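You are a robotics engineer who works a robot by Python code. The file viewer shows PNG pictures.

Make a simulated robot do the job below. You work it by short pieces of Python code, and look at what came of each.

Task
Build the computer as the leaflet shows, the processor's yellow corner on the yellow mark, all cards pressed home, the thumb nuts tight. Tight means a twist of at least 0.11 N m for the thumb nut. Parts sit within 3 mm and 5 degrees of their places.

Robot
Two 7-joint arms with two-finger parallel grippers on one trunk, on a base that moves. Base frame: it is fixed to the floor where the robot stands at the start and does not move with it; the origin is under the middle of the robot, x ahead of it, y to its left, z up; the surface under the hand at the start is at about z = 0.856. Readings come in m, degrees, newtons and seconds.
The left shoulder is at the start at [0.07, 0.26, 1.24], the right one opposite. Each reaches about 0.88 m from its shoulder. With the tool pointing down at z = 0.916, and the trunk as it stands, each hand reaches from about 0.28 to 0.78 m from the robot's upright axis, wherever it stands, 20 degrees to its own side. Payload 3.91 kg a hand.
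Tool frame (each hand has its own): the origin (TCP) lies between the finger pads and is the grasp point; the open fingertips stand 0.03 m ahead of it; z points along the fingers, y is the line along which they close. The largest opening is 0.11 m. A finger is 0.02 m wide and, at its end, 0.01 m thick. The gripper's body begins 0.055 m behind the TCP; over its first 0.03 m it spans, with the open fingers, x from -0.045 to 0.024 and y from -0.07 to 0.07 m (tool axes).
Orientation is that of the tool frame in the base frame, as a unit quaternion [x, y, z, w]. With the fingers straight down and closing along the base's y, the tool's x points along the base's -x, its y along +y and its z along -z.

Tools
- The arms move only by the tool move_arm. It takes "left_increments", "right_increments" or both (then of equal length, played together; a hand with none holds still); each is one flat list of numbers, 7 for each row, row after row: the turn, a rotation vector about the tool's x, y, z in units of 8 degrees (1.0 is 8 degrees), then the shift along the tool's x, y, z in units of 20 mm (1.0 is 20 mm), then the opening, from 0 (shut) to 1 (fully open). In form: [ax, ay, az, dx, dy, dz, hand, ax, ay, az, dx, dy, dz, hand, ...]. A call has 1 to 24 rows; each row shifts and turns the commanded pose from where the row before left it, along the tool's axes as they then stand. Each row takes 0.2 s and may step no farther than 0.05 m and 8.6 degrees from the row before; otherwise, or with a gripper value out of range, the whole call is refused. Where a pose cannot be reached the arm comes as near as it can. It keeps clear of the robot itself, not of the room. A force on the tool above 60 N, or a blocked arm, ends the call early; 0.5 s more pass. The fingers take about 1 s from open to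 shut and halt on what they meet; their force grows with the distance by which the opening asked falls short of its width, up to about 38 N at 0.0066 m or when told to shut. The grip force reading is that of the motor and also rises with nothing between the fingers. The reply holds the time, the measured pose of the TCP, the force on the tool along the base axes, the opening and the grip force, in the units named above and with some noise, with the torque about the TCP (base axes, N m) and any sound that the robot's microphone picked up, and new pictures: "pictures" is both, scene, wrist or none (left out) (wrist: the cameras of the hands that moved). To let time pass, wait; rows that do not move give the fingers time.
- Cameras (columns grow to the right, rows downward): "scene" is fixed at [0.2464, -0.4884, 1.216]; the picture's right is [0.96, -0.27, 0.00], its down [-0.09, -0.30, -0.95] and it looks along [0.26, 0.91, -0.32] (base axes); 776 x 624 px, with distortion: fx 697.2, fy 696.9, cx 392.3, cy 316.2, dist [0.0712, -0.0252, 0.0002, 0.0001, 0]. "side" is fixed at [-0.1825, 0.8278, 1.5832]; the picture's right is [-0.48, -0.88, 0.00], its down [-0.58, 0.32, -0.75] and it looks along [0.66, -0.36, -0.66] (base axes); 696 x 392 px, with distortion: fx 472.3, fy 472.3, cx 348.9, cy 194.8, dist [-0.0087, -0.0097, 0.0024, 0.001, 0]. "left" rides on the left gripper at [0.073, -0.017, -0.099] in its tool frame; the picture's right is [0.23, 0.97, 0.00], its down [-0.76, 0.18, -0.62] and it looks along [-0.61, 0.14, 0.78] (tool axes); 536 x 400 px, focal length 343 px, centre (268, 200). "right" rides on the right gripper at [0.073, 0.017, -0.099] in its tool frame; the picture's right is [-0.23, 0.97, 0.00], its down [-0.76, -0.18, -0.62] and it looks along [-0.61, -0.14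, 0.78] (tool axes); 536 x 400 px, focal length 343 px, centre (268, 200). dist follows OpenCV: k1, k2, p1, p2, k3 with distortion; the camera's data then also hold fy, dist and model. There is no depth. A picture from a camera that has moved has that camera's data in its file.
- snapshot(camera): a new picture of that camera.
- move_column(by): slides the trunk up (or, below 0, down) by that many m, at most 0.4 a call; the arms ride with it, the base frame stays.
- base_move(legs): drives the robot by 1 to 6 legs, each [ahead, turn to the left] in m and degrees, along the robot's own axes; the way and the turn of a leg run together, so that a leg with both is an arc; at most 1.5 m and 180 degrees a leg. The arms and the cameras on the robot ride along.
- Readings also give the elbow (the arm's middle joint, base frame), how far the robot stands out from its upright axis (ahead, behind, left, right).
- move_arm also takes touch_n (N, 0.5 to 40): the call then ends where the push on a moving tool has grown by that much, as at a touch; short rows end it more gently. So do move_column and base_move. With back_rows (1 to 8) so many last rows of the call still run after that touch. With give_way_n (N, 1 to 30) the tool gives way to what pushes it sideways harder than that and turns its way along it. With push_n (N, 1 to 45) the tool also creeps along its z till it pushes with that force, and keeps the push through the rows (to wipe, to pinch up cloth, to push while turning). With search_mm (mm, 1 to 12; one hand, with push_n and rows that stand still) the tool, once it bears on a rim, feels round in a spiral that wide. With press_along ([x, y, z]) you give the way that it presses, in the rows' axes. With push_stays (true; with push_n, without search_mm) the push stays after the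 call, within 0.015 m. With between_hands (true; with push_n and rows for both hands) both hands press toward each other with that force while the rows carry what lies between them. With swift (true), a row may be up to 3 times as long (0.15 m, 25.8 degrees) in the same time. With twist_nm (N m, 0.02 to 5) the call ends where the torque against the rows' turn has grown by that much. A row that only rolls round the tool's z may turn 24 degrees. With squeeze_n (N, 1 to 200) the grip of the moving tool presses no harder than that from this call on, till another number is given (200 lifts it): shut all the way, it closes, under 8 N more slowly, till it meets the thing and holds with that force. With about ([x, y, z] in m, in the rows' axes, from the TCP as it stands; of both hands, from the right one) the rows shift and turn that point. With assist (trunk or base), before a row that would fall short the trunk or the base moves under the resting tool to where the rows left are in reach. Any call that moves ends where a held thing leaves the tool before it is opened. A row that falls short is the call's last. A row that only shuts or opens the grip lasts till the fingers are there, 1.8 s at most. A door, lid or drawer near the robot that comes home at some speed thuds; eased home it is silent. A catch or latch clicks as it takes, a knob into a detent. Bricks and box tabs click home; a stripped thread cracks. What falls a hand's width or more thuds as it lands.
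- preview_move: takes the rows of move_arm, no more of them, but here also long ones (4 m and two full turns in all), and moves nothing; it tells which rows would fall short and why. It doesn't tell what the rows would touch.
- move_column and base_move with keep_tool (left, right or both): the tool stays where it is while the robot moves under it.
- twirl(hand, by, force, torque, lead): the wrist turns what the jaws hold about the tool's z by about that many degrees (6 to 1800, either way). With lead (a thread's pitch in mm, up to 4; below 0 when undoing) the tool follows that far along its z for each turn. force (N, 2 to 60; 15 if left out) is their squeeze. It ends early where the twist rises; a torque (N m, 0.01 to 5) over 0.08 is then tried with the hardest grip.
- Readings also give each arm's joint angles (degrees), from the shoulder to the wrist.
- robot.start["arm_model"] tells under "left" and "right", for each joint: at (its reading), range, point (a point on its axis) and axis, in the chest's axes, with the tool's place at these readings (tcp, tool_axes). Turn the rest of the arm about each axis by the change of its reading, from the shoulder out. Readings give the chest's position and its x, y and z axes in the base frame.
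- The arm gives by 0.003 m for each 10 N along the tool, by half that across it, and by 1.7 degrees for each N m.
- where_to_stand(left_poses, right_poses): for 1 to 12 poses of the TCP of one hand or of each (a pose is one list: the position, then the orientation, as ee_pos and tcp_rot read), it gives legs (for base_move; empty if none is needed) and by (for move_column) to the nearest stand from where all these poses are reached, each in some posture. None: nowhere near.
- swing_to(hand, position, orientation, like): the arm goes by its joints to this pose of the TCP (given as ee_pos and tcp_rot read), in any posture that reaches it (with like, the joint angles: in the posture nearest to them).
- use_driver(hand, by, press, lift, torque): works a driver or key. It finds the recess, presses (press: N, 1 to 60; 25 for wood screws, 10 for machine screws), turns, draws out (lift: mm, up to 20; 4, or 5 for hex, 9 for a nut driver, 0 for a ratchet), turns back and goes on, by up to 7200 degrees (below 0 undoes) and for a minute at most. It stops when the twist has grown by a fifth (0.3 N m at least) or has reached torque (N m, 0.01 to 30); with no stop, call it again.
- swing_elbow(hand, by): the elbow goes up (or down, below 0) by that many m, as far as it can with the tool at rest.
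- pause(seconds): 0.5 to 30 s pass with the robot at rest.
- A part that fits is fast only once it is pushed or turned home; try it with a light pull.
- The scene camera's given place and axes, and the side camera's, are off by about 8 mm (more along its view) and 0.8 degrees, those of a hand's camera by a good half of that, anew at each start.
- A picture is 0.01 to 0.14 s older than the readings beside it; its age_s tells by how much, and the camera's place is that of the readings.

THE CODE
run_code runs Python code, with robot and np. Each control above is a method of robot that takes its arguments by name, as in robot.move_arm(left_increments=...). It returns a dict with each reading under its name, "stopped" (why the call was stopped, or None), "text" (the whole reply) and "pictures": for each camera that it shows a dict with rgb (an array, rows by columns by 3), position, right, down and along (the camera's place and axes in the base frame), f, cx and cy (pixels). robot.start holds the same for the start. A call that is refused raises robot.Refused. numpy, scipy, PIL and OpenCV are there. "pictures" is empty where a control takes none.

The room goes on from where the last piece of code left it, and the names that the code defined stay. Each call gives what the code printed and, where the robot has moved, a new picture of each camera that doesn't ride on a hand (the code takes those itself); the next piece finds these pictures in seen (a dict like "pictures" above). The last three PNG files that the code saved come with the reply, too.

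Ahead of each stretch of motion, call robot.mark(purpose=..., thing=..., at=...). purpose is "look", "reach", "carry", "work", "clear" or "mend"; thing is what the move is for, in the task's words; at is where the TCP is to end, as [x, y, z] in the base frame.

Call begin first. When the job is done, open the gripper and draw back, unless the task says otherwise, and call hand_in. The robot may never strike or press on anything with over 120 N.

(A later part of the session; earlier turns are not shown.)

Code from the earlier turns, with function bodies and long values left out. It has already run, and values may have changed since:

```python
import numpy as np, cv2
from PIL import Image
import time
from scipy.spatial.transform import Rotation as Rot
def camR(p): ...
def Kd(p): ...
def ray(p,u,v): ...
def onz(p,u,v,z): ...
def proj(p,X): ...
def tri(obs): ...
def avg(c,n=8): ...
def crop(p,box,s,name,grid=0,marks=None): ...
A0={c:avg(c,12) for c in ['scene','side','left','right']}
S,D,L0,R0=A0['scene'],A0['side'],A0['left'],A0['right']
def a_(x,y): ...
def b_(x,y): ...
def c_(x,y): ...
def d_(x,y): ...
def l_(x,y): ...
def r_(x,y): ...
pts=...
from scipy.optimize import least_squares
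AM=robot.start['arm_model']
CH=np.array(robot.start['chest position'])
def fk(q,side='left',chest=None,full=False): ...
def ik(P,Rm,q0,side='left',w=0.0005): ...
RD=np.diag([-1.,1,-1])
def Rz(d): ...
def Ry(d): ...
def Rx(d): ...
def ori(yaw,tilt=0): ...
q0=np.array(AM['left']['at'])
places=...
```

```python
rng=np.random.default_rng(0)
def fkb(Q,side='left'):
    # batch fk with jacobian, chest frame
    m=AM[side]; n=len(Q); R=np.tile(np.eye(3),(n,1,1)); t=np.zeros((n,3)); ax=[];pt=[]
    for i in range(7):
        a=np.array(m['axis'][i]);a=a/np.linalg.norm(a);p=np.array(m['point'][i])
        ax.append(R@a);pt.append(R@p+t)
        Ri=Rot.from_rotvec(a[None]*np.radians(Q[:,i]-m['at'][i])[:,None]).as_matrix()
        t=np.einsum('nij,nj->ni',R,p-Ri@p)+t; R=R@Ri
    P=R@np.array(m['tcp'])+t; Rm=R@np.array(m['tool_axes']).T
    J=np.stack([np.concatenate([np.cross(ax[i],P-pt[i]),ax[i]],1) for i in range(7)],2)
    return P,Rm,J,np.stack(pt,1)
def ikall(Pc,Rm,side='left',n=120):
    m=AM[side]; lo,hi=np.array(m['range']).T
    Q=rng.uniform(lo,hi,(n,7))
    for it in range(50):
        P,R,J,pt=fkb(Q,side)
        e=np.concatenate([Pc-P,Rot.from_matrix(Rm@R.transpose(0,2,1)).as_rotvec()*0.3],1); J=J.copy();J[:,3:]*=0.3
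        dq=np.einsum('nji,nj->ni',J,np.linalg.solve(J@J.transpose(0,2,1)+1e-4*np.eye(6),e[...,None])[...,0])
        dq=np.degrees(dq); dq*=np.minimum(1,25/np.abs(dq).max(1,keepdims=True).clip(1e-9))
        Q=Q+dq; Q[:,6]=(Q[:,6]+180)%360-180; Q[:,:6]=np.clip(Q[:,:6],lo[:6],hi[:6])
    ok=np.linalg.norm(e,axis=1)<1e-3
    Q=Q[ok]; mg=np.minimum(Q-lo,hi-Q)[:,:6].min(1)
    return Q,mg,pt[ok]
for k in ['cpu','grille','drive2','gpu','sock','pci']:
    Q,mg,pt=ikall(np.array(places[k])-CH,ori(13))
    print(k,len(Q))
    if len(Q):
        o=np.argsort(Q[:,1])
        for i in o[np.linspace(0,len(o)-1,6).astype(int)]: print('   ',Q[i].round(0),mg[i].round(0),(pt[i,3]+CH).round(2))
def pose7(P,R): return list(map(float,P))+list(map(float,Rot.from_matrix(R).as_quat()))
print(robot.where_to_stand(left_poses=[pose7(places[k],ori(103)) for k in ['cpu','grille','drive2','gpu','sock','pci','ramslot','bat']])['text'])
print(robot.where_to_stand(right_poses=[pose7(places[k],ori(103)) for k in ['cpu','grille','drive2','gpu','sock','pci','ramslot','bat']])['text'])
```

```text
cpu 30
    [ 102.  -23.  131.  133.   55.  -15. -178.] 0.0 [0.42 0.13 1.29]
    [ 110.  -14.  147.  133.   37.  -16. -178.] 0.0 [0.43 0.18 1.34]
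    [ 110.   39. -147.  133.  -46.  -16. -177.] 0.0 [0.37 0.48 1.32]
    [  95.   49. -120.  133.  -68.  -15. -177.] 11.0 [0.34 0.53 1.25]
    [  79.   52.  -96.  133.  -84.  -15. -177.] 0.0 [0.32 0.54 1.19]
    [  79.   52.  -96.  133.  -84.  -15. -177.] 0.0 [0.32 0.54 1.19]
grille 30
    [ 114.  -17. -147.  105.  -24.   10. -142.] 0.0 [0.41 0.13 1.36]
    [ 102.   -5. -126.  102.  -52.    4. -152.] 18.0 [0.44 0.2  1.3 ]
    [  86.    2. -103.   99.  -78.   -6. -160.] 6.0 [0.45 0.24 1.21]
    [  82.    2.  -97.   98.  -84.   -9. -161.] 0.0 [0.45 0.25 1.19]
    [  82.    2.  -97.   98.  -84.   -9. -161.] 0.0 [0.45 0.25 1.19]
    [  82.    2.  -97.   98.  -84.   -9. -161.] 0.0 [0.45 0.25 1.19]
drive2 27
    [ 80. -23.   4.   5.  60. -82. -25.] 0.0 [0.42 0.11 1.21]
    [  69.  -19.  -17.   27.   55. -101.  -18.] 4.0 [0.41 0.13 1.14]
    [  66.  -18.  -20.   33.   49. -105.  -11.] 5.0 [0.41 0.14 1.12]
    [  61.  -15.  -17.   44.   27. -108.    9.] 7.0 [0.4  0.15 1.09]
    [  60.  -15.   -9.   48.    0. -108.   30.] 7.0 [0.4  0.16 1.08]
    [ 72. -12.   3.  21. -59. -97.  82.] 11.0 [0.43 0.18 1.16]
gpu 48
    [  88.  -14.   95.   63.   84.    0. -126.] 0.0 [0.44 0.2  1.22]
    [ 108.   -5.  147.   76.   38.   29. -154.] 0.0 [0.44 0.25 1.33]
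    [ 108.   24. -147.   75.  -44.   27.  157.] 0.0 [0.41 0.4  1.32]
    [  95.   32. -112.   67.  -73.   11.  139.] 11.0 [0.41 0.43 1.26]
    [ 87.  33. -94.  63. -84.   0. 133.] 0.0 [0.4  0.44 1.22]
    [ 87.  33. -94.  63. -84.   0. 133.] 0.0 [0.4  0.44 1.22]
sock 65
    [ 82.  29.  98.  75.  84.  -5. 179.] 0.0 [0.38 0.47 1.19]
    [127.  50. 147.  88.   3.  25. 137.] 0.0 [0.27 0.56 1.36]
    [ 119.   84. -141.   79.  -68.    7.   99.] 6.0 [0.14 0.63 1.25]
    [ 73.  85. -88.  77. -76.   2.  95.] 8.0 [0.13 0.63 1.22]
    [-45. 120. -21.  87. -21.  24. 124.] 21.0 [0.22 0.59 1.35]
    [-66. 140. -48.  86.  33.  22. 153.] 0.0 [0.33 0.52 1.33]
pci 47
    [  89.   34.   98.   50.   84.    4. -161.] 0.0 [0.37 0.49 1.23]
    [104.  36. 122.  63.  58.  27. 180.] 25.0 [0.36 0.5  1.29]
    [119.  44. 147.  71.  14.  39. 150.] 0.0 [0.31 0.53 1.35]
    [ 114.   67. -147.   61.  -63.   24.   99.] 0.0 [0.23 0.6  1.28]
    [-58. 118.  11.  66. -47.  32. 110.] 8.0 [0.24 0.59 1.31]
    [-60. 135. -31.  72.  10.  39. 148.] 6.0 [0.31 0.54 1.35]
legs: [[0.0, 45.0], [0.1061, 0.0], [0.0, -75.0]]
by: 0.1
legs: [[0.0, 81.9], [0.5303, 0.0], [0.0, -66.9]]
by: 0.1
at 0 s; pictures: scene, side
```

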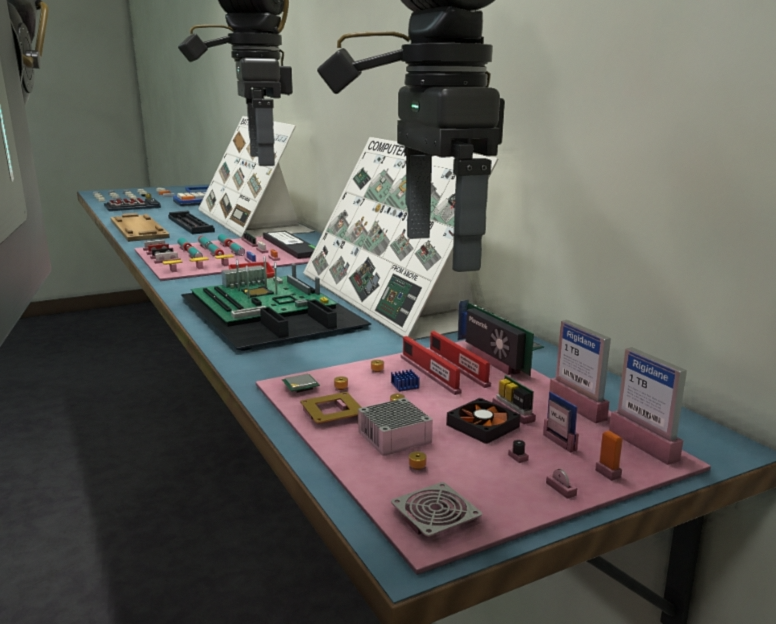

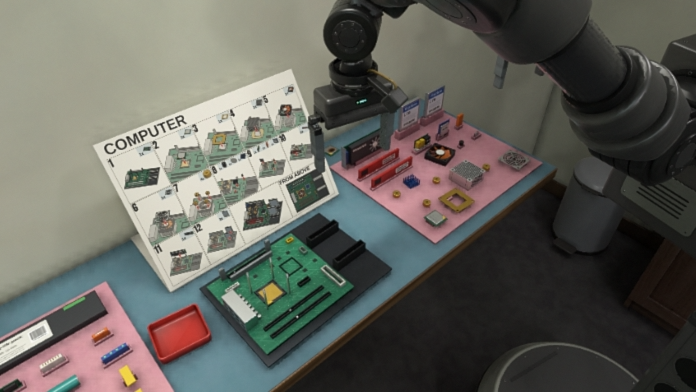

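```python
keys=['cpu','frame','grille','bat','orange','drive2','gpu','sock','pci','ramslot','vrm','bayB']
def score(bx,by,hd,h,side='left',yaw=103,dz=0):
    out={}
    for k in keys:
        Pc=Rz(-hd)@(np.array(places[k])+[0,0,dz]-[bx,by,CH[2]+h])
        Q,mg,pt=ikall(Pc,Rz(-hd)@ori(yaw),side,n=80)
        B=(np.abs(Q[:,2])<75)&(Q[:,5]<-30); A=(Q[:,0]>50)&(np.abs(Q[:,2])>75)
        out[k]=(int(mg[B].max()) if B.any() else -1,int(mg[A].max()) if A.any() else -1)
    return out
t=time.time()
for cfg in [(0,0,0,0.1),(0,0,0,0.18),(0.04,0,0,0.15),(0.04,0,0,0.05),(0.05,0.01,-10,0.1),(0.05,0.01,-10,0.18),(0.02,0.04,-10,0.15),(0,0,-15,0.15),(0,0,-15,0.05)]:
    print(cfg,score(*cfg))
print(time.time()-t)
```

```text
(0, 0, 0, 0.1) {'cpu': (-1, 23), 'frame': (-1, 18), 'grille': (2, 19), 'bat': (9, 18), 'orange': (12, 7), 'drive2': (11, -1), 'gpu': (7, 24), 'sock': (7, 29), 'pci': (11, 14), 'ramslot': (1, 32), 'vrm': (-1, 28), 'bayB': (-1, 23)}
(0, 0, 0, 0.18) {'cpu': (11, 29), 'frame': (11, 25), 'grille': (15, 20), 'bat': (14, 15), 'orange': (10, 0), 'drive2': (-1, -1), 'gpu': (27, 26), 'sock': (22, 40), 'pci': (31, 28), 'ramslot': (14, 15), 'vrm': (10, 40), 'bayB': (4, 29)}
(0.04, 0, 0, 0.15) {'cpu': (6, 19), 'frame': (6, 22), 'grille': (9, 12), 'bat': (11, 19), 'orange': (13, 14), 'drive2': (14, 7), 'gpu': (10, 17), 'sock': (13, 28), 'pci': (14, 25), 'ramslot': (8, 39), 'vrm': (4, 39), 'bayB': (-1, 22)}
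(0.04, 0, 0, 0.05) {'cpu': (-1, 9), 'frame': (-1, 13), 'grille': (-1, 16), 'bat': (-1, 18), 'orange': (3, 17), 'drive2': (6, 15), 'gpu': (-1, 22), 'sock': (-1, 24), 'pci': (-1, 20), 'ramslot': (-1, 28), 'vrm': (-1, 22), 'bayB': (-1, 20)}
(0.05, 0.01, -10, 0.1) {'cpu': (0, 9), 'frame': (-1, 11), 'grille': (-1, 21), 'bat': (1, 15), 'orange': (4, 22), 'drive2': (2, 23), 'gpu': (-1, 23), 'sock': (-1, 16), 'pci': (2, 28), 'ramslot': (-1, 30), 'vrm': (-1, 32), 'bayB': (-1, 19)}
(0.05, 0.01, -10, 0.18) {'cpu': (19, 10), 'frame': (13, 26), 'grille': (12, 23), 'bat': (15, 21), 'orange': (16, 27), 'drive2': (17, 15), 'gpu': (10, 21), 'sock': (17, 21), 'pci': (16, 39), 'ramslot': (11, 16), 'vrm': (8, 28), 'bayB': (0, 34)}
(0.02, 0.04, -10, 0.15) {'cpu': (7, 21), 'frame': (6, 23), 'grille': (8, 22), 'bat': (13, 25), 'orange': (15, 23), 'drive2': (20, 20), 'gpu': (7, 20), 'sock': (10, 24), 'pci': (10, 35), 'ramslot': (-1, 27), 'vrm': (0, 34), 'bayB': (-1, 26)}
(0, 0, -15, 0.15) {'cpu': (20, 22), 'frame': (6, 23), 'grille': (7, 25), 'bat': (10, 26), 'orange': (16, 26), 'drive2': (17, 24), 'gpu': (8, 28), 'sock': (4, 24), 'pci': (16, 39), 'ramslot': (1, 16), 'vrm': (2, 31), 'bayB': (-1, 29)}
(0, 0, -15, 0.05) {'cpu': (-1, 6), 'frame': (-1, 8), 'grille': (-1, 23), 'bat': (-1, 20), 'orange': (-1, 20), 'drive2': (-1, 4), 'gpu': (-1, 21), 'sock': (-1, 40), 'pci': (0, 21), 'ramslot': (-1, 34), 'vrm': (-1, 33), 'bayB': (-1, 29)}
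11.008687496185303
at 0 s; pictures: none, as the robot has not moved
```

```python
def bestA(P_,R_,cfg,side='left'):
    bx,by,hd,h=cfg
    Pc=Rz(-hd)@(np.array(P_)-[bx,by,CH[2]+h])
    Q,mg,pt=ikall(Pc,Rz(-hd)@R_,side,n=300)
    A=(Q[:,0]>50)&(Q[:,2]<-75)
    if not A.any(): return None
    i=np.argmax(np.where(A,mg,-1)); return Q[i].round(0),int(mg[i]),(Rz(hd)@pt[i,3]+[bx,by,CH[2]+h]).round(2)
for cfg in [(0.0,0,-10,0.10),(0.03,0,-5,0.12),(0.04,0,0,0.10)]:
    print(cfg)
    for k in keys:
        print('  ',k,bestA(places[k],ori(103),cfg))
    print('   cpu high',bestA([.361,.314,1.02],ori(103),cfg))
    print('   leaflet',bestA([.5,.6,1.05],ori(13,30),cfg))
```

```text
(0.0, 0, -10, 0.1)
   cpu (array([  62.,   63., -101.,  127.,  -66.,  -31.,  -99.]), 17, array([0.34, 0.53, 1.24]))
   frame (array([  74.,   47., -115.,  124.,  -64.,  -29.,  -84.]), 19, array([0.42, 0.45, 1.25]))
   grille (array([  82.,    9., -119.,  100.,  -61.,  -13.,  -67.]), 22, array([0.49, 0.21, 1.27]))
   bat (array([  85.,    9., -121.,   79.,  -58.,    1.,  -85.]), 25, array([0.49, 0.21, 1.29]))
   orange (array([  84.,    7., -120.,   59.,  -60.,    9., -101.]), 23, array([0.49, 0.2 , 1.28]))
   drive2 (array([  88.,    4., -126.,   41.,  -63.,   24., -113.]), 21, array([0.49, 0.18, 1.31]))
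   gpu (array([  87.,   46., -119.,   75.,  -60.,    6., -126.]), 24, array([0.44, 0.44, 1.31]))
   sock (array([  54.,   92., -102.,   76.,  -43.,   12., -168.]), 40, array([0.19, 0.62, 1.32]))
   pci (array([  82.,   82., -120.,   57.,  -57.,   18., -176.]), 27, array([0.25, 0.6 , 1.31]))
   ramslot (array([  51.,  101., -106.,   90.,  -36.,    7., -165.]), 41, array([0.14, 0.62, 1.36]))
   vrm (array([  56.,   97., -102.,  105.,  -44.,   -6., -153.]), 39, array([0.16, 0.62, 1.35]))
   bayB (array([ 103.,   86., -127.,   96.,  -66.,   -2., -148.]), 18, array([0.23, 0.6 , 1.33]))
   cpu high (array([ 116.,   57., -147.,  144.,  -57.,  -17.,  -83.]), 0, array([0.37, 0.51, 1.41]))
   leaflet (array([ 66.,  99., -84., 105., -45., -15., 115.]), 38, array([0.15, 0.62, 1.36]))
(0.03, 0, -5, 0.12)
   cpu (array([  61.,   57., -104.,  125.,  -65.,  -34., -100.]), 19, array([0.35, 0.54, 1.24]))
   frame (array([  73.,   40., -118.,  122.,  -62.,  -31.,  -84.]), 21, array([0.43, 0.45, 1.26]))
   grille (array([  80.,    2., -122.,   98.,  -59.,  -14.,  -67.]), 24, array([0.49, 0.21, 1.28]))
   bat (array([  82.,    3., -120.,   77.,  -58.,   -1.,  -86.]), 25, array([0.49, 0.21, 1.29]))
   orange (array([  82.,    1., -120.,   58.,  -59.,    8., -100.]), 23, array([0.49, 0.2 , 1.29]))
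   drive2 (array([  85.,   -2., -124.,   40.,  -63.,   21., -113.]), 21, array([0.49, 0.18, 1.31]))
   gpu (array([  86.,   40., -120.,   76.,  -57.,    5., -124.]), 26, array([0.45, 0.45, 1.32]))
   sock (array([  57.,   87., -104.,   76.,  -44.,    9., -169.]), 40, array([0.19, 0.62, 1.33]))
   pci (array([  74.,   78., -111.,   59.,  -56.,   15., -176.]), 27, array([0.25, 0.61, 1.32]))
   ramslot (array([  51.,   96., -105.,   90.,  -37.,    4., -167.]), 42, array([0.14, 0.63, 1.36]))
   vrm (array([  58.,   92., -104.,  104.,  -44.,   -9., -154.]), 39, array([0.16, 0.63, 1.35]))
   bayB (array([  96.,   81., -125.,   98.,  -61.,   -3., -146.]), 22, array([0.24, 0.61, 1.35]))
   cpu high (array([ 107.,   51., -141.,  143.,  -57.,  -22.,  -81.]), 0, array([0.4 , 0.51, 1.41]))
   leaflet (array([  89.,   95., -106.,  106.,  -46.,  -18.,  113.]), 37, array([0.15, 0.63, 1.35]))
(0.04, 0, 0, 0.1)
   cpu (array([  71.,   51., -112.,  127.,  -66.,  -31.,  -96.]), 17, array([0.35, 0.53, 1.24]))
   frame (array([  78.,   33., -121.,  124.,  -63.,  -28.,  -81.]), 20, array([0.43, 0.45, 1.26]))
   grille (array([  81.,   -2., -118.,   97.,  -64.,  -13.,  -68.]), 20, array([0.48, 0.22, 1.26]))
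   bat (array([  83.,   -3., -118.,   75.,  -62.,   -0.,  -88.]), 20, array([0.48, 0.22, 1.28]))
   orange (array([  81.,   -5., -115.,   53.,  -65.,    7., -106.]), 18, array([0.48, 0.2 , 1.27]))
   drive2 (array([  88.,  -10., -134.,   39.,  -58.,   31., -108.]), 12, array([0.48, 0.17, 1.31]))
   gpu (array([  89.,   33., -122.,   75.,  -58.,    7., -123.]), 25, array([0.44, 0.45, 1.32]))
   sock (array([  73.,   84., -113.,   78.,  -51.,    6., -171.]), 33, array([0.17, 0.63, 1.31]))
   pci (array([  85.,   73., -120.,   61.,  -59.,   15., -175.]), 25, array([0.24, 0.61, 1.31]))
   ramslot (array([  53.,   94.,  -96.,   92.,  -47.,    1., -169.]), 36, array([0.11, 0.64, 1.33]))
   vrm (array([  77.,   89., -115.,  106.,  -53.,  -10., -153.]), 30, array([0.14, 0.64, 1.32]))
   bayB (array([ 100.,   74., -126.,   98.,  -63.,   -1., -144.]), 20, array([0.24, 0.62, 1.34]))
   cpu high (array([ 114.,   41., -147.,  143.,  -49.,  -18.,  -80.]), 0, array([0.39, 0.49, 1.44]))
   leaflet (array([ 101.,   88., -114.,  107.,  -51.,  -18.,  116.]), 33, array([0.15, 0.64, 1.34]))
at 0 s; pictures: none, as the robot has not moved
```

```python
pts2={
'dr2TL':[a_(1135,205),b_(638,78)],
'dr2TR':[a_(1298,274),b_(745,36)],
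'dr1TR':[a_(1072,176),b_(595,106)],
'bat':[a_(932,572),b_(940,313),r_(531,296)],
'wlanTL':[a_(900,337),b_(717,272),r_(722,350)],
'wlanTR':[a_(977,376),b_(774,236),r_(652,376)],
'ram1TL':[a_(466,171),b_(310,597)],
'ram1TR':[a_(621,266),b_(550,459),r_(962,186)],
'ram2TL':[a_(549,155),b_(232,541)],
'ram2TR':[a_(711,251),b_(470,411),r_(972,259)],
'gpuTL':[a_(641,62),b_(136,406)],
'vrmTL':[a_(768,290),b_(567,372)],
'vrmTR':[a_(848,333),b_(646,323),r_(780,321)],
'chip':[a_(465,288),b_(549,597),l_(91,216)],
}
for k,o in pts2.items():
    X,e=tri(o);print(k,X.round(4),e)
ST={'r':robot.start}
CMD={s:(np.array(robot.start[s+'_ee_pos']),Rot.from_quat(robot.start[s+'_tcp_rot']).as_matrix()) for s in ['left','right']}
OPEN={'left':1.0,'right':1.0}
def meas(s='left',r=None):
    r=r or ST['r']; return np.array(r[s+'_ee_pos']),Rot.from_quat(r[s+'_tcp_rot']).as_matrix()
def yawtilt(R):
    M=R@RD.T; return Rot.from_matrix(M).as_euler('ZYX',degrees=True).round(2)
def show(r,s='left'):
    P_,R_=meas(s,r)
    print(f"t={r['time_s']} stop={r['stopped']} P={P_.round(4)} ypr={yawtilt(R_)} dP(mm)={((P_-CMD[s][0])*1000).round(1)} F={r[s+'_wrist_force']} T={r[s+'_torque']} w={r[s+'_gripper_width']} g={r[s+'_grasp_force']} q={r[s+'_joint angles']}")
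    std=('time_s','left_','right_','trunk','robot x','stands','chest')
    for l in r['text'].split('\n'):
        if not l.startswith(std): print('   >',l)
def sync(s='left'): CMD[s]=meas(s)
def rows_from(poses,s='left',start=None):
    P_,R_=start or CMD[s]; out=[]
    for p,r,o in poses:
        out+=list(Rot.from_matrix(R_.T@r).as_rotvec()/np.radians(8))+list(R_.T@(p-P_)/0.02)+[float(np.clip(o,0,1))]
        P_,R_=p,r
    return [float(x) for x in out]
def path(wps,s='left',step=0.04,rstep=7.5,blend=0.03,n=None,ease=True,start=None):
    # wps: list of (P,R,open); corners rounded, eased ends
    P0,R0=start or CMD[s]; W=[(P0,R0,OPEN[s])]
    for p,r,o in wps: W.append((np.array(p,float),W[-1][1] if r is None else r,W[-1][2] if o is None else o))
    Ps=[];Rs=[];Os=[]
    for a,b in zip(W[:-1],W[1:]):
        rv=Rot.from_matrix(a[1].T@b[1]).as_rotvec()
        Lr=max(np.linalg.norm(b[0]-a[0]),np.degrees(np.linalg.norm(rv))/rstep*step,1e-3)
        m=max(2,int(Lr/0.0005))
        for t in np.arange(m)/m:
            Ps.append(a[0]+t*(b[0]-a[0]));Os.append(a[2]+t*(b[2]-a[2]));Rs.append((a[1],rv*t))
    Ps.append(W[-1][0]);Os.append(W[-1][2]);Rs.append((W[-1][1],np.zeros(3)))
    Ps=np.array(Ps);N=len(Ps);k=min(int(blend/0.0005/2),(N-1)//2)
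    if len(W)>2 and k>0:
        ext=np.r_[2*Ps[0]-Ps[k:0:-1],Ps,2*Ps[-1]-Ps[-2:-k-2:-1]]
        Ps=np.stack([np.convolve(ext[:,i],np.ones(2*k+1)/(2*k+1),'valid') for i in range(3)],1)
    L=(N-1)*0.0005
    if n is None: n=max(1,int(np.ceil(L/step+(1.2 if ease and L>step*0.6 else 0))))
    w=np.ones(n)
    if ease and n>=3: w[0]=0.5;w[-1]=0.3
    ts=np.cumsum(w)/w.sum(); out=[]
    for t in ts:
        i=int(round(t*(N-1))); out.append((Ps[i],Rs[i][0]@Rot.from_rotvec(Rs[i][1]).as_matrix(),Os[i]))
    out[-1]=W[-1]
    return out
LOG=[]
def run(poses,s='left',pr=True,**kw):
    for i in range(0,len(poses),24):
        ch=poses[i:i+24]
        r=robot.move_arm(**{s+'_increments':rows_from(ch,s)},pictures='none',**kw)
        ST['r']=r; CMD[s]=(ch[-1][0],ch[-1][1]); OPEN[s]=ch[-1][2]; LOG.append(r['text'])
        if r['stopped']: break
    if pr: show(r,s)
    if r['stopped'] or 'push_n' in kw: sync(s)
    return r
def prev(poses,s='left'):
    print(robot.preview_move(**{s+'_increments':rows_from(poses,s)})['text'])
cfg=(0.03,0,-4,0.14)
for k in ['dr2TL','dr2TR']: print(k,bestA(tri(pts2[k])[0]+[0,0,0.015],ori(-77),cfg))
print(bestA([.361,.314,.97],ori(-167),cfg),bestA([.4236,.632,1.078],ori(0,31),cfg))
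```

```text
dr2TL [0.6857 0.1166 0.9535] [array([ 4.5, -6.1]), array([0.6, 3. ])]
dr2TR [0.6991 0.0481 0.9518] [array([ 3.8, -5.1]), array([0.4, 2.2])]
dr1TR [0.6777 0.1455 0.9536] [array([ 3.4, -4.6]), array([0.5, 2.4])]
bat [0.5665 0.0287 0.8746] [array([ 7.4, -6.6]), array([0.8, 2.1]), array([-0.3, -3.1])]
wlanTL [0.6047 0.1269 0.9063] [array([ 5.8, -5. ]), array([0.7, 1.7]), array([ 0.5, -3.3])]
wlanTR [0.6135 0.0886 0.9074] [array([ 6.4, -5.1]), array([1. , 1.8]), array([ 1.3, -2.8])]
ram1TL [0.5177 0.3814 0.888 ] [array([ 3. , -3.3]), array([1. , 2.5])]
ram1TR [0.547  0.2506 0.8889] [array([ 5.7, -3.1]), array([1.1, 1.7]), array([ 2.4, -3.8])]
ram2TL [0.5614 0.391  0.8884] [array([ 2.8, -3.3]), array([0.9, 2.4])]
ram2TR [0.5906 0.261  0.8878] [array([ 5.1, -4. ]), array([0.9, 2. ]), array([ 1. , -2.9])]
gpuTL [0.6123 0.4061 0.9258] [array([ 2.7, -3.5]), array([0.8, 2.5])]
vrmTL [0.5912 0.2124 0.8898] [array([ 3.3, -3.9]), array([0.8, 2.2])]
vrmTR [0.6036 0.1624 0.8919] [array([ 5.9, -4.3]), array([1. , 1.8]), array([ 1.4, -3. ])]
chip [0.4923 0.2928 0.8699] [array([ 4.7, -4.4]), array([-1.1,  2.8]), array([-4.8, -4.2])]
dr2TL (array([  85.,    3., -125.,   47.,  -60.,   19.,   68.]), 21, array([0.49, 0.23, 1.33]))
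dr2TR (array([  80.,  -13., -140.,   22.,  -57.,   39.,   68.]), 6, array([0.46, 0.12, 1.3 ]))
(array([  91.,   51., -135.,  134.,  -54.,  -29.,    1.]), 10, array([0.39, 0.51, 1.36])) (array([  95.,  108., -109.,  107.,  -46.,   -7.,   90.]), 36, array([0.06, 0.63, 1.36]))
at 0 s; pictures: none, as the robot has not moved
```

```python
robot.mark(purpose="reach",thing="stand for the parts and the main board",at=[0.436,0.486,1.274])
r=robot.move_column(by=0.13); ST['r']=r
r=robot.base_move(legs=[[0.03,-6]]); ST['r']=r
print(r['text'])
sync('left');sync('right')
robot.mark(purpose="clear",thing="right hand, out of the way of the parts",at=[0.53,-0.29,1.26])
ps=path([([0.53,-0.29,1.26],ori(-30),1)],'right',step=0.045)
prev(ps,'right')
r=run(ps,'right')
print(r['text'])
cfg=(*r['robot x, y, heading'],r['chest position'][2]-CH[2])
qa=bestA([.4236,.632,1.078],ori(0,31),cfg);print(qa)
qs=np.array(r['left_joint angles'])
for t in np.linspace(0,1,11):
    p_,R_=fk(qs+t*(qa[0]-qs),chest=np.zeros(3)); print((Rz(cfg[2])@p_+r['chest position']).round(3),yawtilt(Rz(cfg[2])@R_))
```

```text
time_s: 3.9
left_ee_pos: [0.4356, 0.4847, 1.2745]
left_tcp_rot: [0.052, 0.999, 0.0, 0.0]
left_wrist_force: [0.1, 1.2, -0.9]
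left_torque: [0.02, 0.0, -0.01]
left_gripper_width: 0.1099
left_grasp_force: 0.1
left_joint angles: [-3.8, 130.8, -4.0, 119.0, -60.7, 30.8, 127.2]
left_elbow: [0.205, 0.5315, 1.6107]
right_ee_pos: [0.4858, 0.0084, 1.2478]
right_tcp_rot: [0.052, 0.999, 0.0, -0.001]
right_wrist_force: [-0.4, 0.3, -0.1]
right_torque: [0.0, -0.02, -0.04]
right_gripper_width: 0.1101
right_grasp_force: 0.0
right_joint angles: [117.8, -7.7, -99.0, 89.9, -77.0, 27.6, -171.4]
right_elbow: [0.4077, -0.223, 1.5423]
trunk travel left (down, up): [-0.879, 0.061]
robot x, y, heading: [0.0305, 0.0029, -5.9]
stands out: [0.498, 0.284, 0.63, 0.323]
chest position: [0.0288, -0.0002, 1.3701]
chest axes: [[0.9945, -0.1049, 0.0013], [0.1049, 0.9945, -0.0005], [-0.0012, 0.0007, 1.0]]
every row is in reach
t=5.9 stop=None P=[ 0.5315 -0.2905  1.258 ] ypr=[-30.13  -0.05   0.25] dP(mm)=[ 1.5 -0.5 -2. ] F=[-0.2, 1.1, -0.5] T=[-0.03, 0.02, 0.01] w=0.1101 g=0.0 q=[132.3, 24.0, -131.3, 102.9, -60.5, 32.4, -172.5]
   > right joints allow a turn about the tool's z of: [350.0, 0.0]
time_s: 5.9
left_ee_pos: [0.4367, 0.4848, 1.2736]
left_tcp_rot: [0.052, 0.999, -0.001, 0.0]
left_wrist_force: [-0.9, -0.6, 0.2]
left_torque: [0.01, -0.03, -0.02]
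left_gripper_width: 0.1099
left_grasp_force: 0.1
left_joint angles: [-3.7, 130.8, -4.0, 119.0, -60.8, 30.9, 127.1]
left_elbow: [0.205, 0.5315, 1.6107]
right_ee_pos: [0.5315, -0.2905, 1.258]
right_tcp_rot: [0.26, 0.966, 0.002, 0.001]
right_wrist_force: [-0.2, 1.1, -0.5]
right_torque: [-0.03, 0.02, 0.01]
right_gripper_width: 0.1101
right_grasp_force: 0.0
right_joint angles: [132.3, 24.0, -131.3, 102.9, -60.5, 32.4, -172.5]
right_elbow: [0.3345, -0.4286, 1.5928]
right joints allow a turn about the tool's z of: [350.0, 0.0]
trunk travel left (down, up): [-0.879, 0.061]
robot x, y, heading: [0.0304, 0.003, -5.9]
stands out: [0.578, 0.284, 0.629, 0.47]
chest position: [0.031, -0.002, 1.3695]
chest axes: [[0.9945, -0.1046, 0.0002], [0.1046, 0.9945, -0.0005], [-0.0001, 0.0006, 1.0]]
(array([  94.,  111., -106.,  109.,  -48.,   -6.,   90.]), 35, array([0.06, 0.63, 1.35]))
[0.436 0.484 1.275] [-5.92 -0.    0.01]
[0.426 0.524 1.277] [-2.93 -5.53  0.56]
[0.414 0.56  1.272] [ -0.26 -10.46   0.56]
[0.401 0.59  1.259] [  2.04 -14.76   0.16]
[0.39  0.613 1.24 ] [  3.9  -18.42  -0.52]
[0.383 0.63  1.215] [  5.19 -21.5   -1.3 ]
[0.381 0.639 1.186] [  5.81 -24.05  -2.  ]
[0.384 0.643 1.156] [  5.63 -26.17  -2.42]
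[0.393 0.641 1.127] [  4.56 -27.95  -2.37]
[0.406 0.634 1.1  ] [  2.55 -29.45  -1.68]
[0.423 0.625 1.077] [ -0.42 -30.7   -0.18]
at 6 s; pictures: scene, side
```

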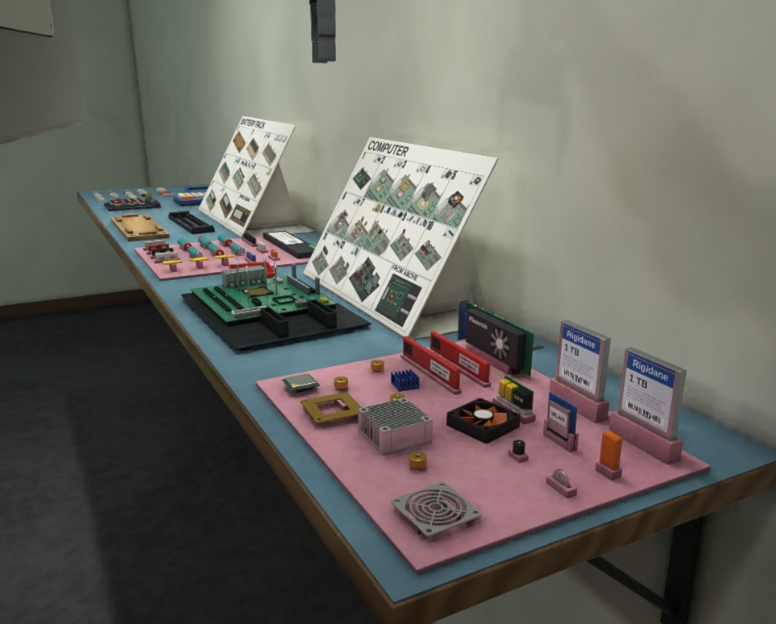

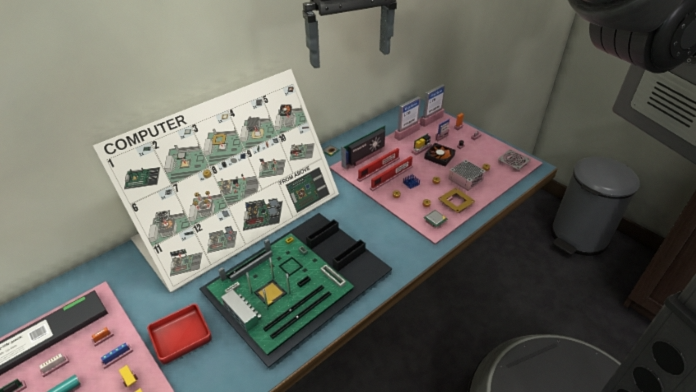

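```python
V={}
def take(name,n=6,c='left'):
    p=avg(c,n); p['r']=ST['r']; p['cmd']=CMD[c] if c in CMD else None; V[name]=p; return p
A1={c:avg(c,12) for c in ['scene','side']}
take('high')
Pl=np.array([.4236,.636,1.078]);Rl=ori(0,31)
robot.mark(purpose="look",thing="leaflet",at=Pl.tolist())
r=robot.swing_to(hand='left',position=Pl.tolist(),orientation=Rot.from_matrix(Rl).as_quat().tolist(),like=[94.,105.,-110.,109.,-48.,-6.,90.])
ST['r']=r;CMD['left']=(Pl,Rl);show(r)
p=take('leaf0',10)
Image.fromarray(p['rgb'][::-1,::-1]).resize((1608,1200),Image.BICUBIC).save('a.png')
crop(V['high'],(0,0,536,400),2,'b.png',40)
for k in ['high','leaf0']:
    p=V[k];P_,R_=meas('left',p['r']);print(R_.T@(p['position']-P_),(camR(p)@R_).round(4))
```

```text
t=9.9 stop=None P=[0.4224 0.6356 1.0775] ypr=[  0.16 -30.74  -0.16] dP(mm)=[-1.2 -0.4 -0.5] F=[0.3, 0.5, -0.7] T=[0.0, -0.07, 0.01] w=0.1099 g=0.1 q=[87.5, 110.8, -101.6, 107.7, -45.7, -4.1, 90.5]
[ 0.07357153 -0.01672202 -0.09677445] [[ 2.262e-01  9.742e-01 -5.000e-04]
 [-7.621e-01  1.766e-01 -6.230e-01]
 [-6.068e-01  1.412e-01  7.822e-01]]
[ 0.07281109 -0.01605848 -0.09829044] [[ 0.2272  0.9739 -0.0019]
 [-0.7614  0.1764 -0.6238]
 [-0.6071  0.1432  0.7816]]
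at 10 s; pictures: scene, side, a.png, b.png
```

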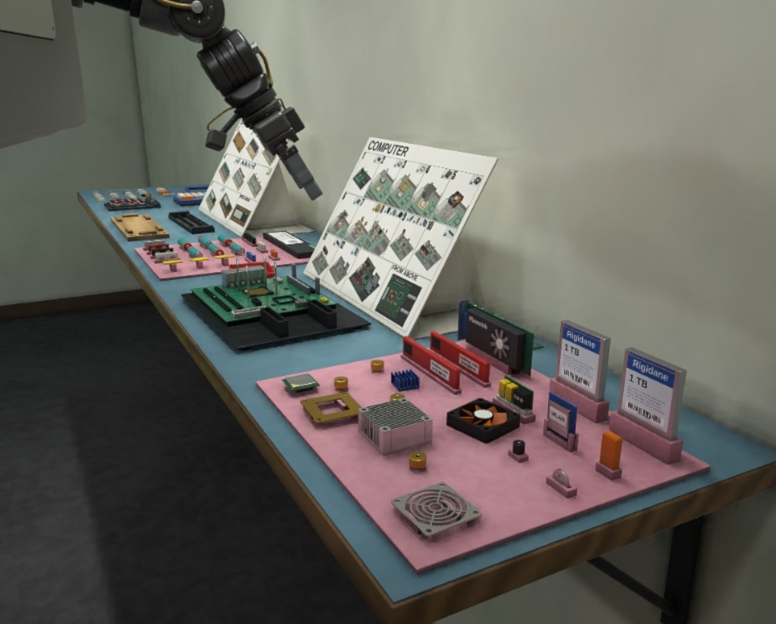

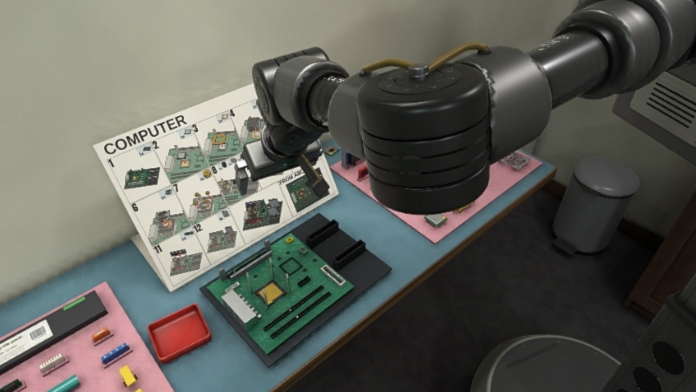

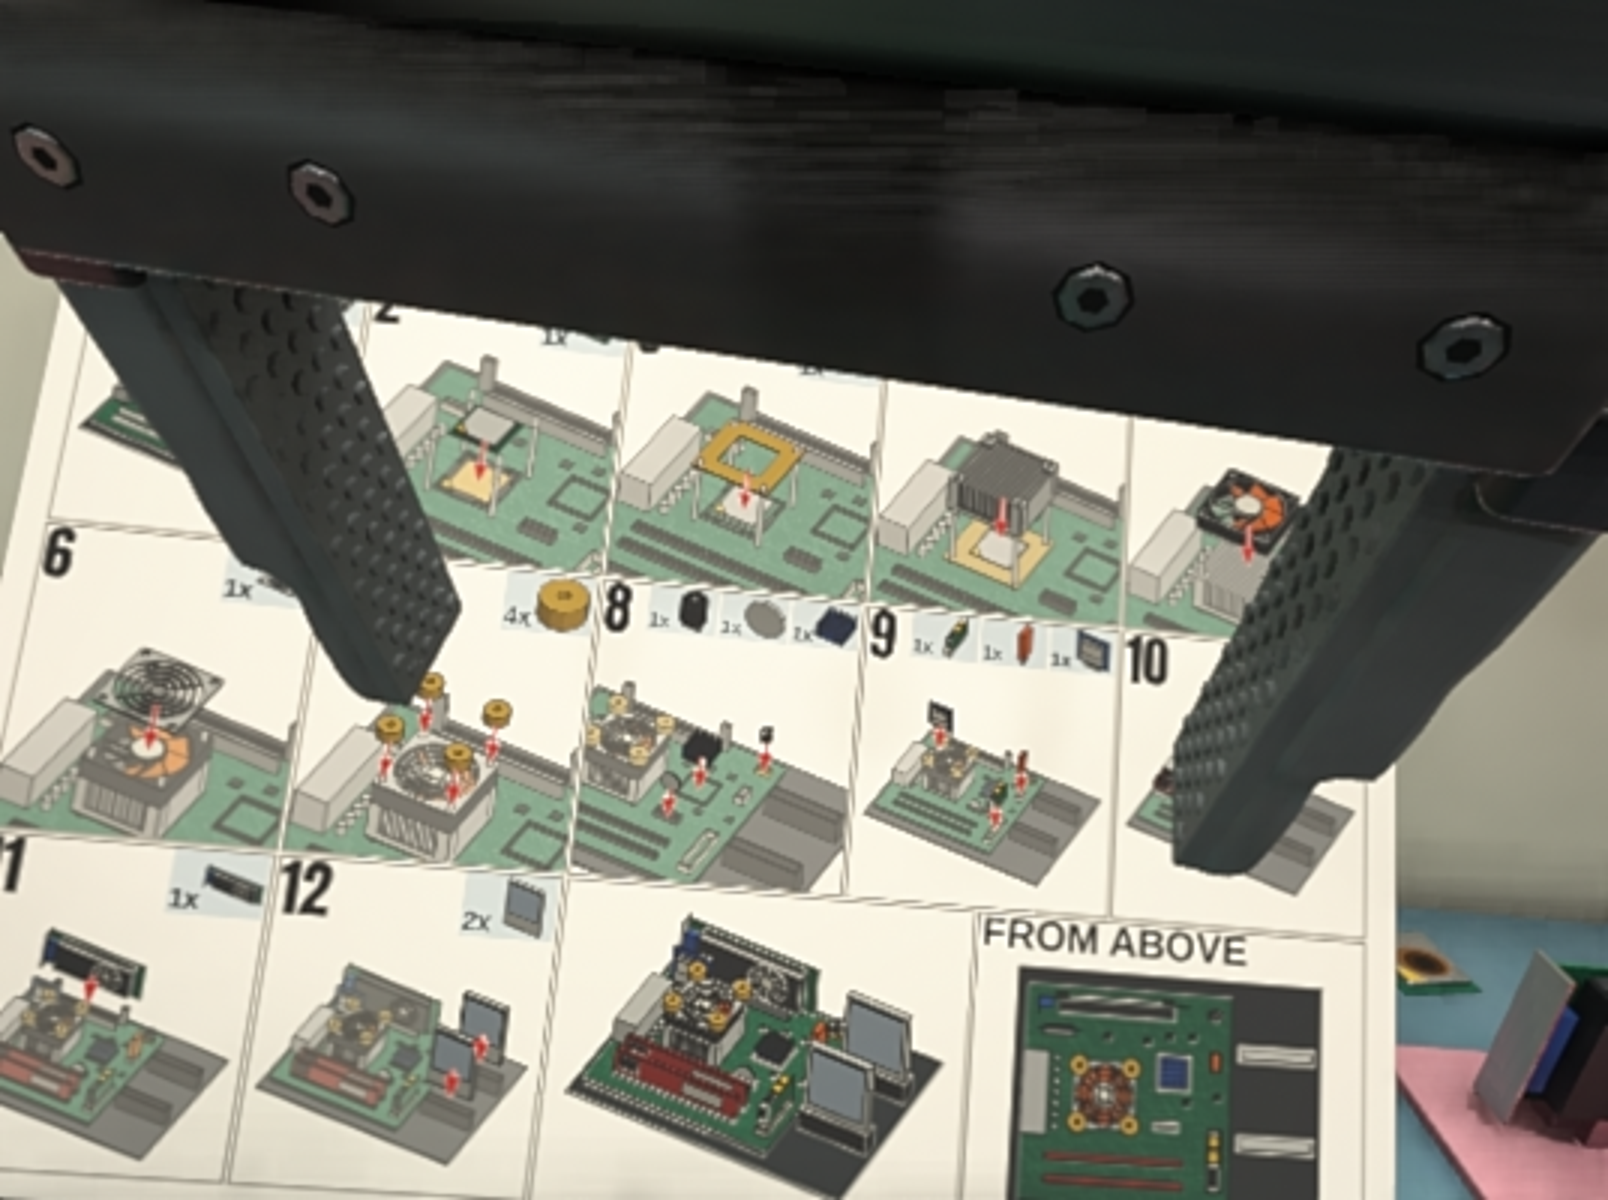

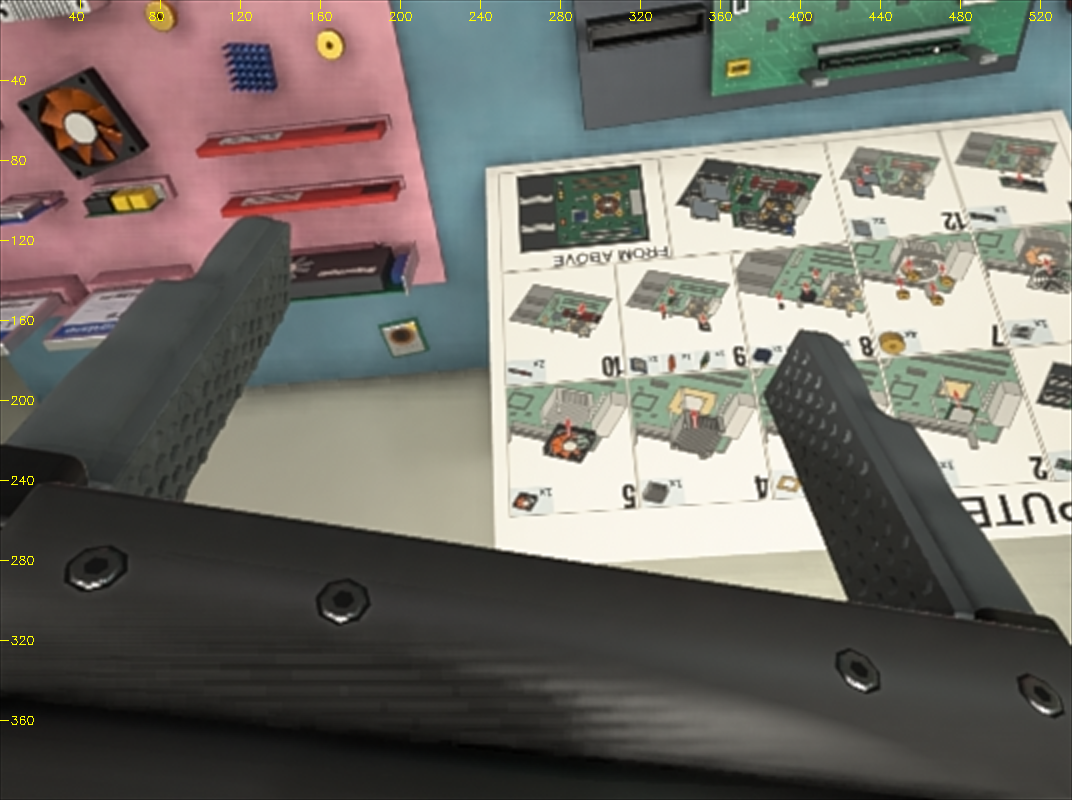

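```python
p=take('leaf0',24)
pf=dict(p);pf['rgb']=np.ascontiguousarray(p['rgb'][::-1,::-1])
crop(pf,(185,190,385,305),7,'a.png')
crop(pf,(180,295,450,400),5.5,'b.png')
crop(pf,(130,110,430,215),5,'c.png')
```

```text
at 10 s; pictures: a.png, b.png, c.png
```

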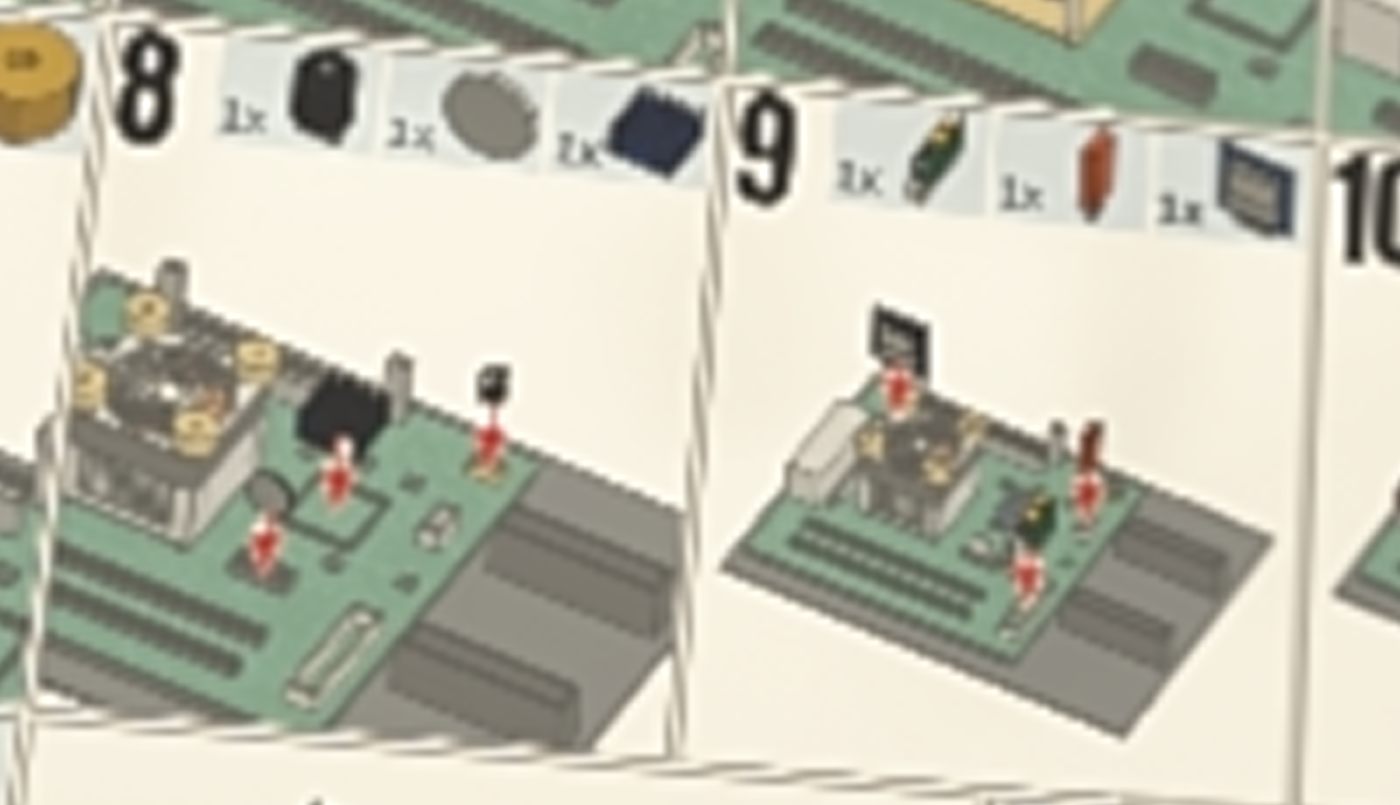

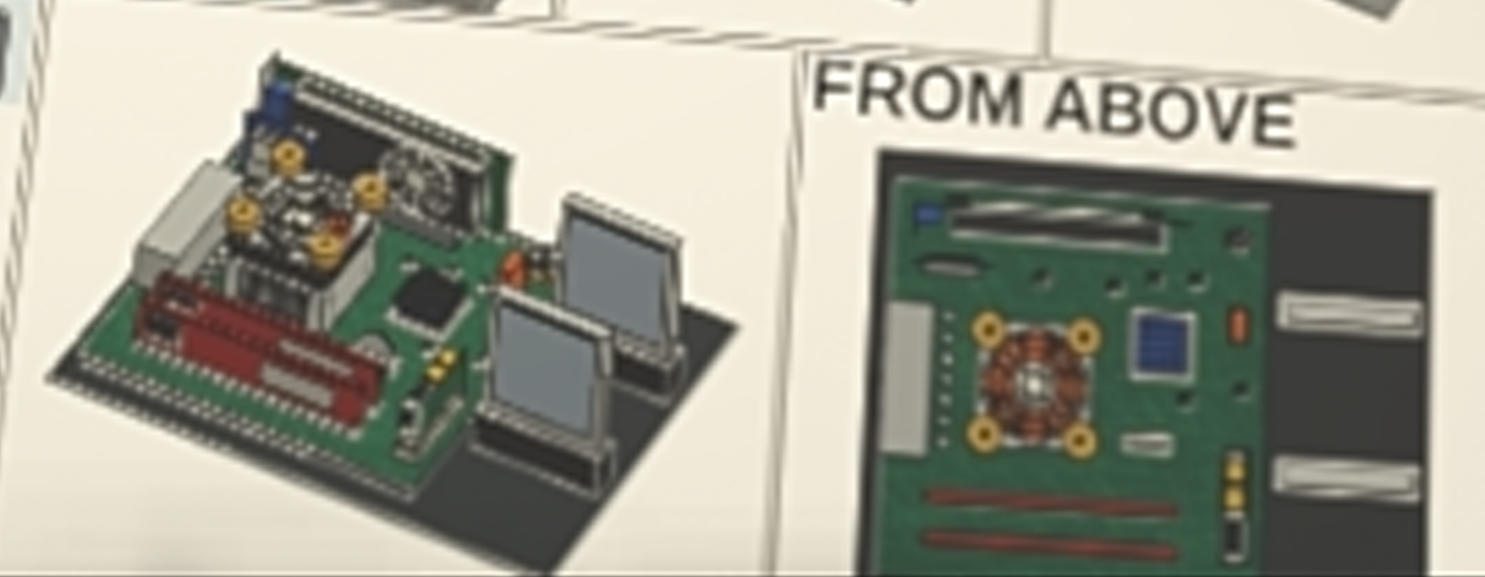

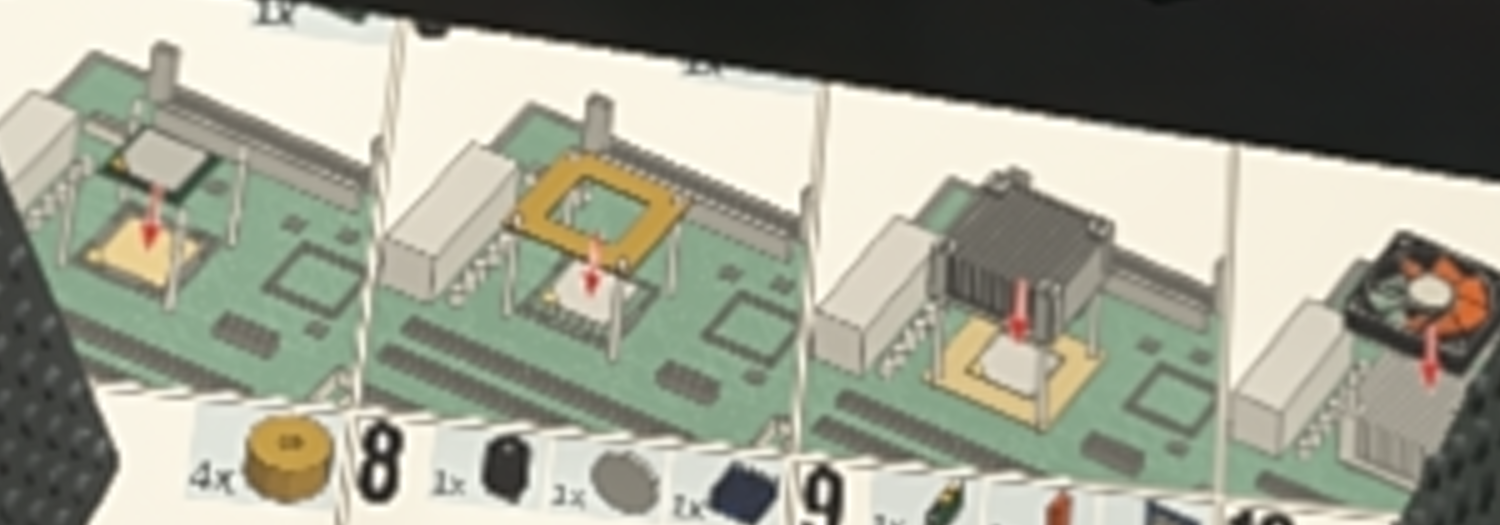

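```python
TH=13.0
def uv(u,v,z): return Rz(TH)@np.array([u,v,z])
def touv(P): return Rz(-TH)@np.array(P)
P1=uv(0.50,0.615,1.02)
ps=path([(P1,ori(-77),1)])
prev(ps)
robot.mark(purpose="look",thing="processor socket on the main board",at=P1.tolist())
r=run(ps)
p=take('b1',12)
crop(p,(0,0,536,310),3,'a.png',20)
```

```text
every row is in reach
t=13.0 stop=None P=[0.3479 0.7124 1.0204] ypr=[-7.702e+01  9.000e-02 -7.000e-02] dP(mm)=[-0.9  0.7  0.4] F=[-0.4, -0.3, -0.3] T=[0.0, -0.01, 0.02] w=0.1099 g=0.0 q=[66.7, 98.1, -90.9, 81.9, -66.6, 6.4, 4.1]
   > left joints allow a turn about the tool's z of: [180.0, -170.0]
at 13 s; pictures: scene, side, a.png
```

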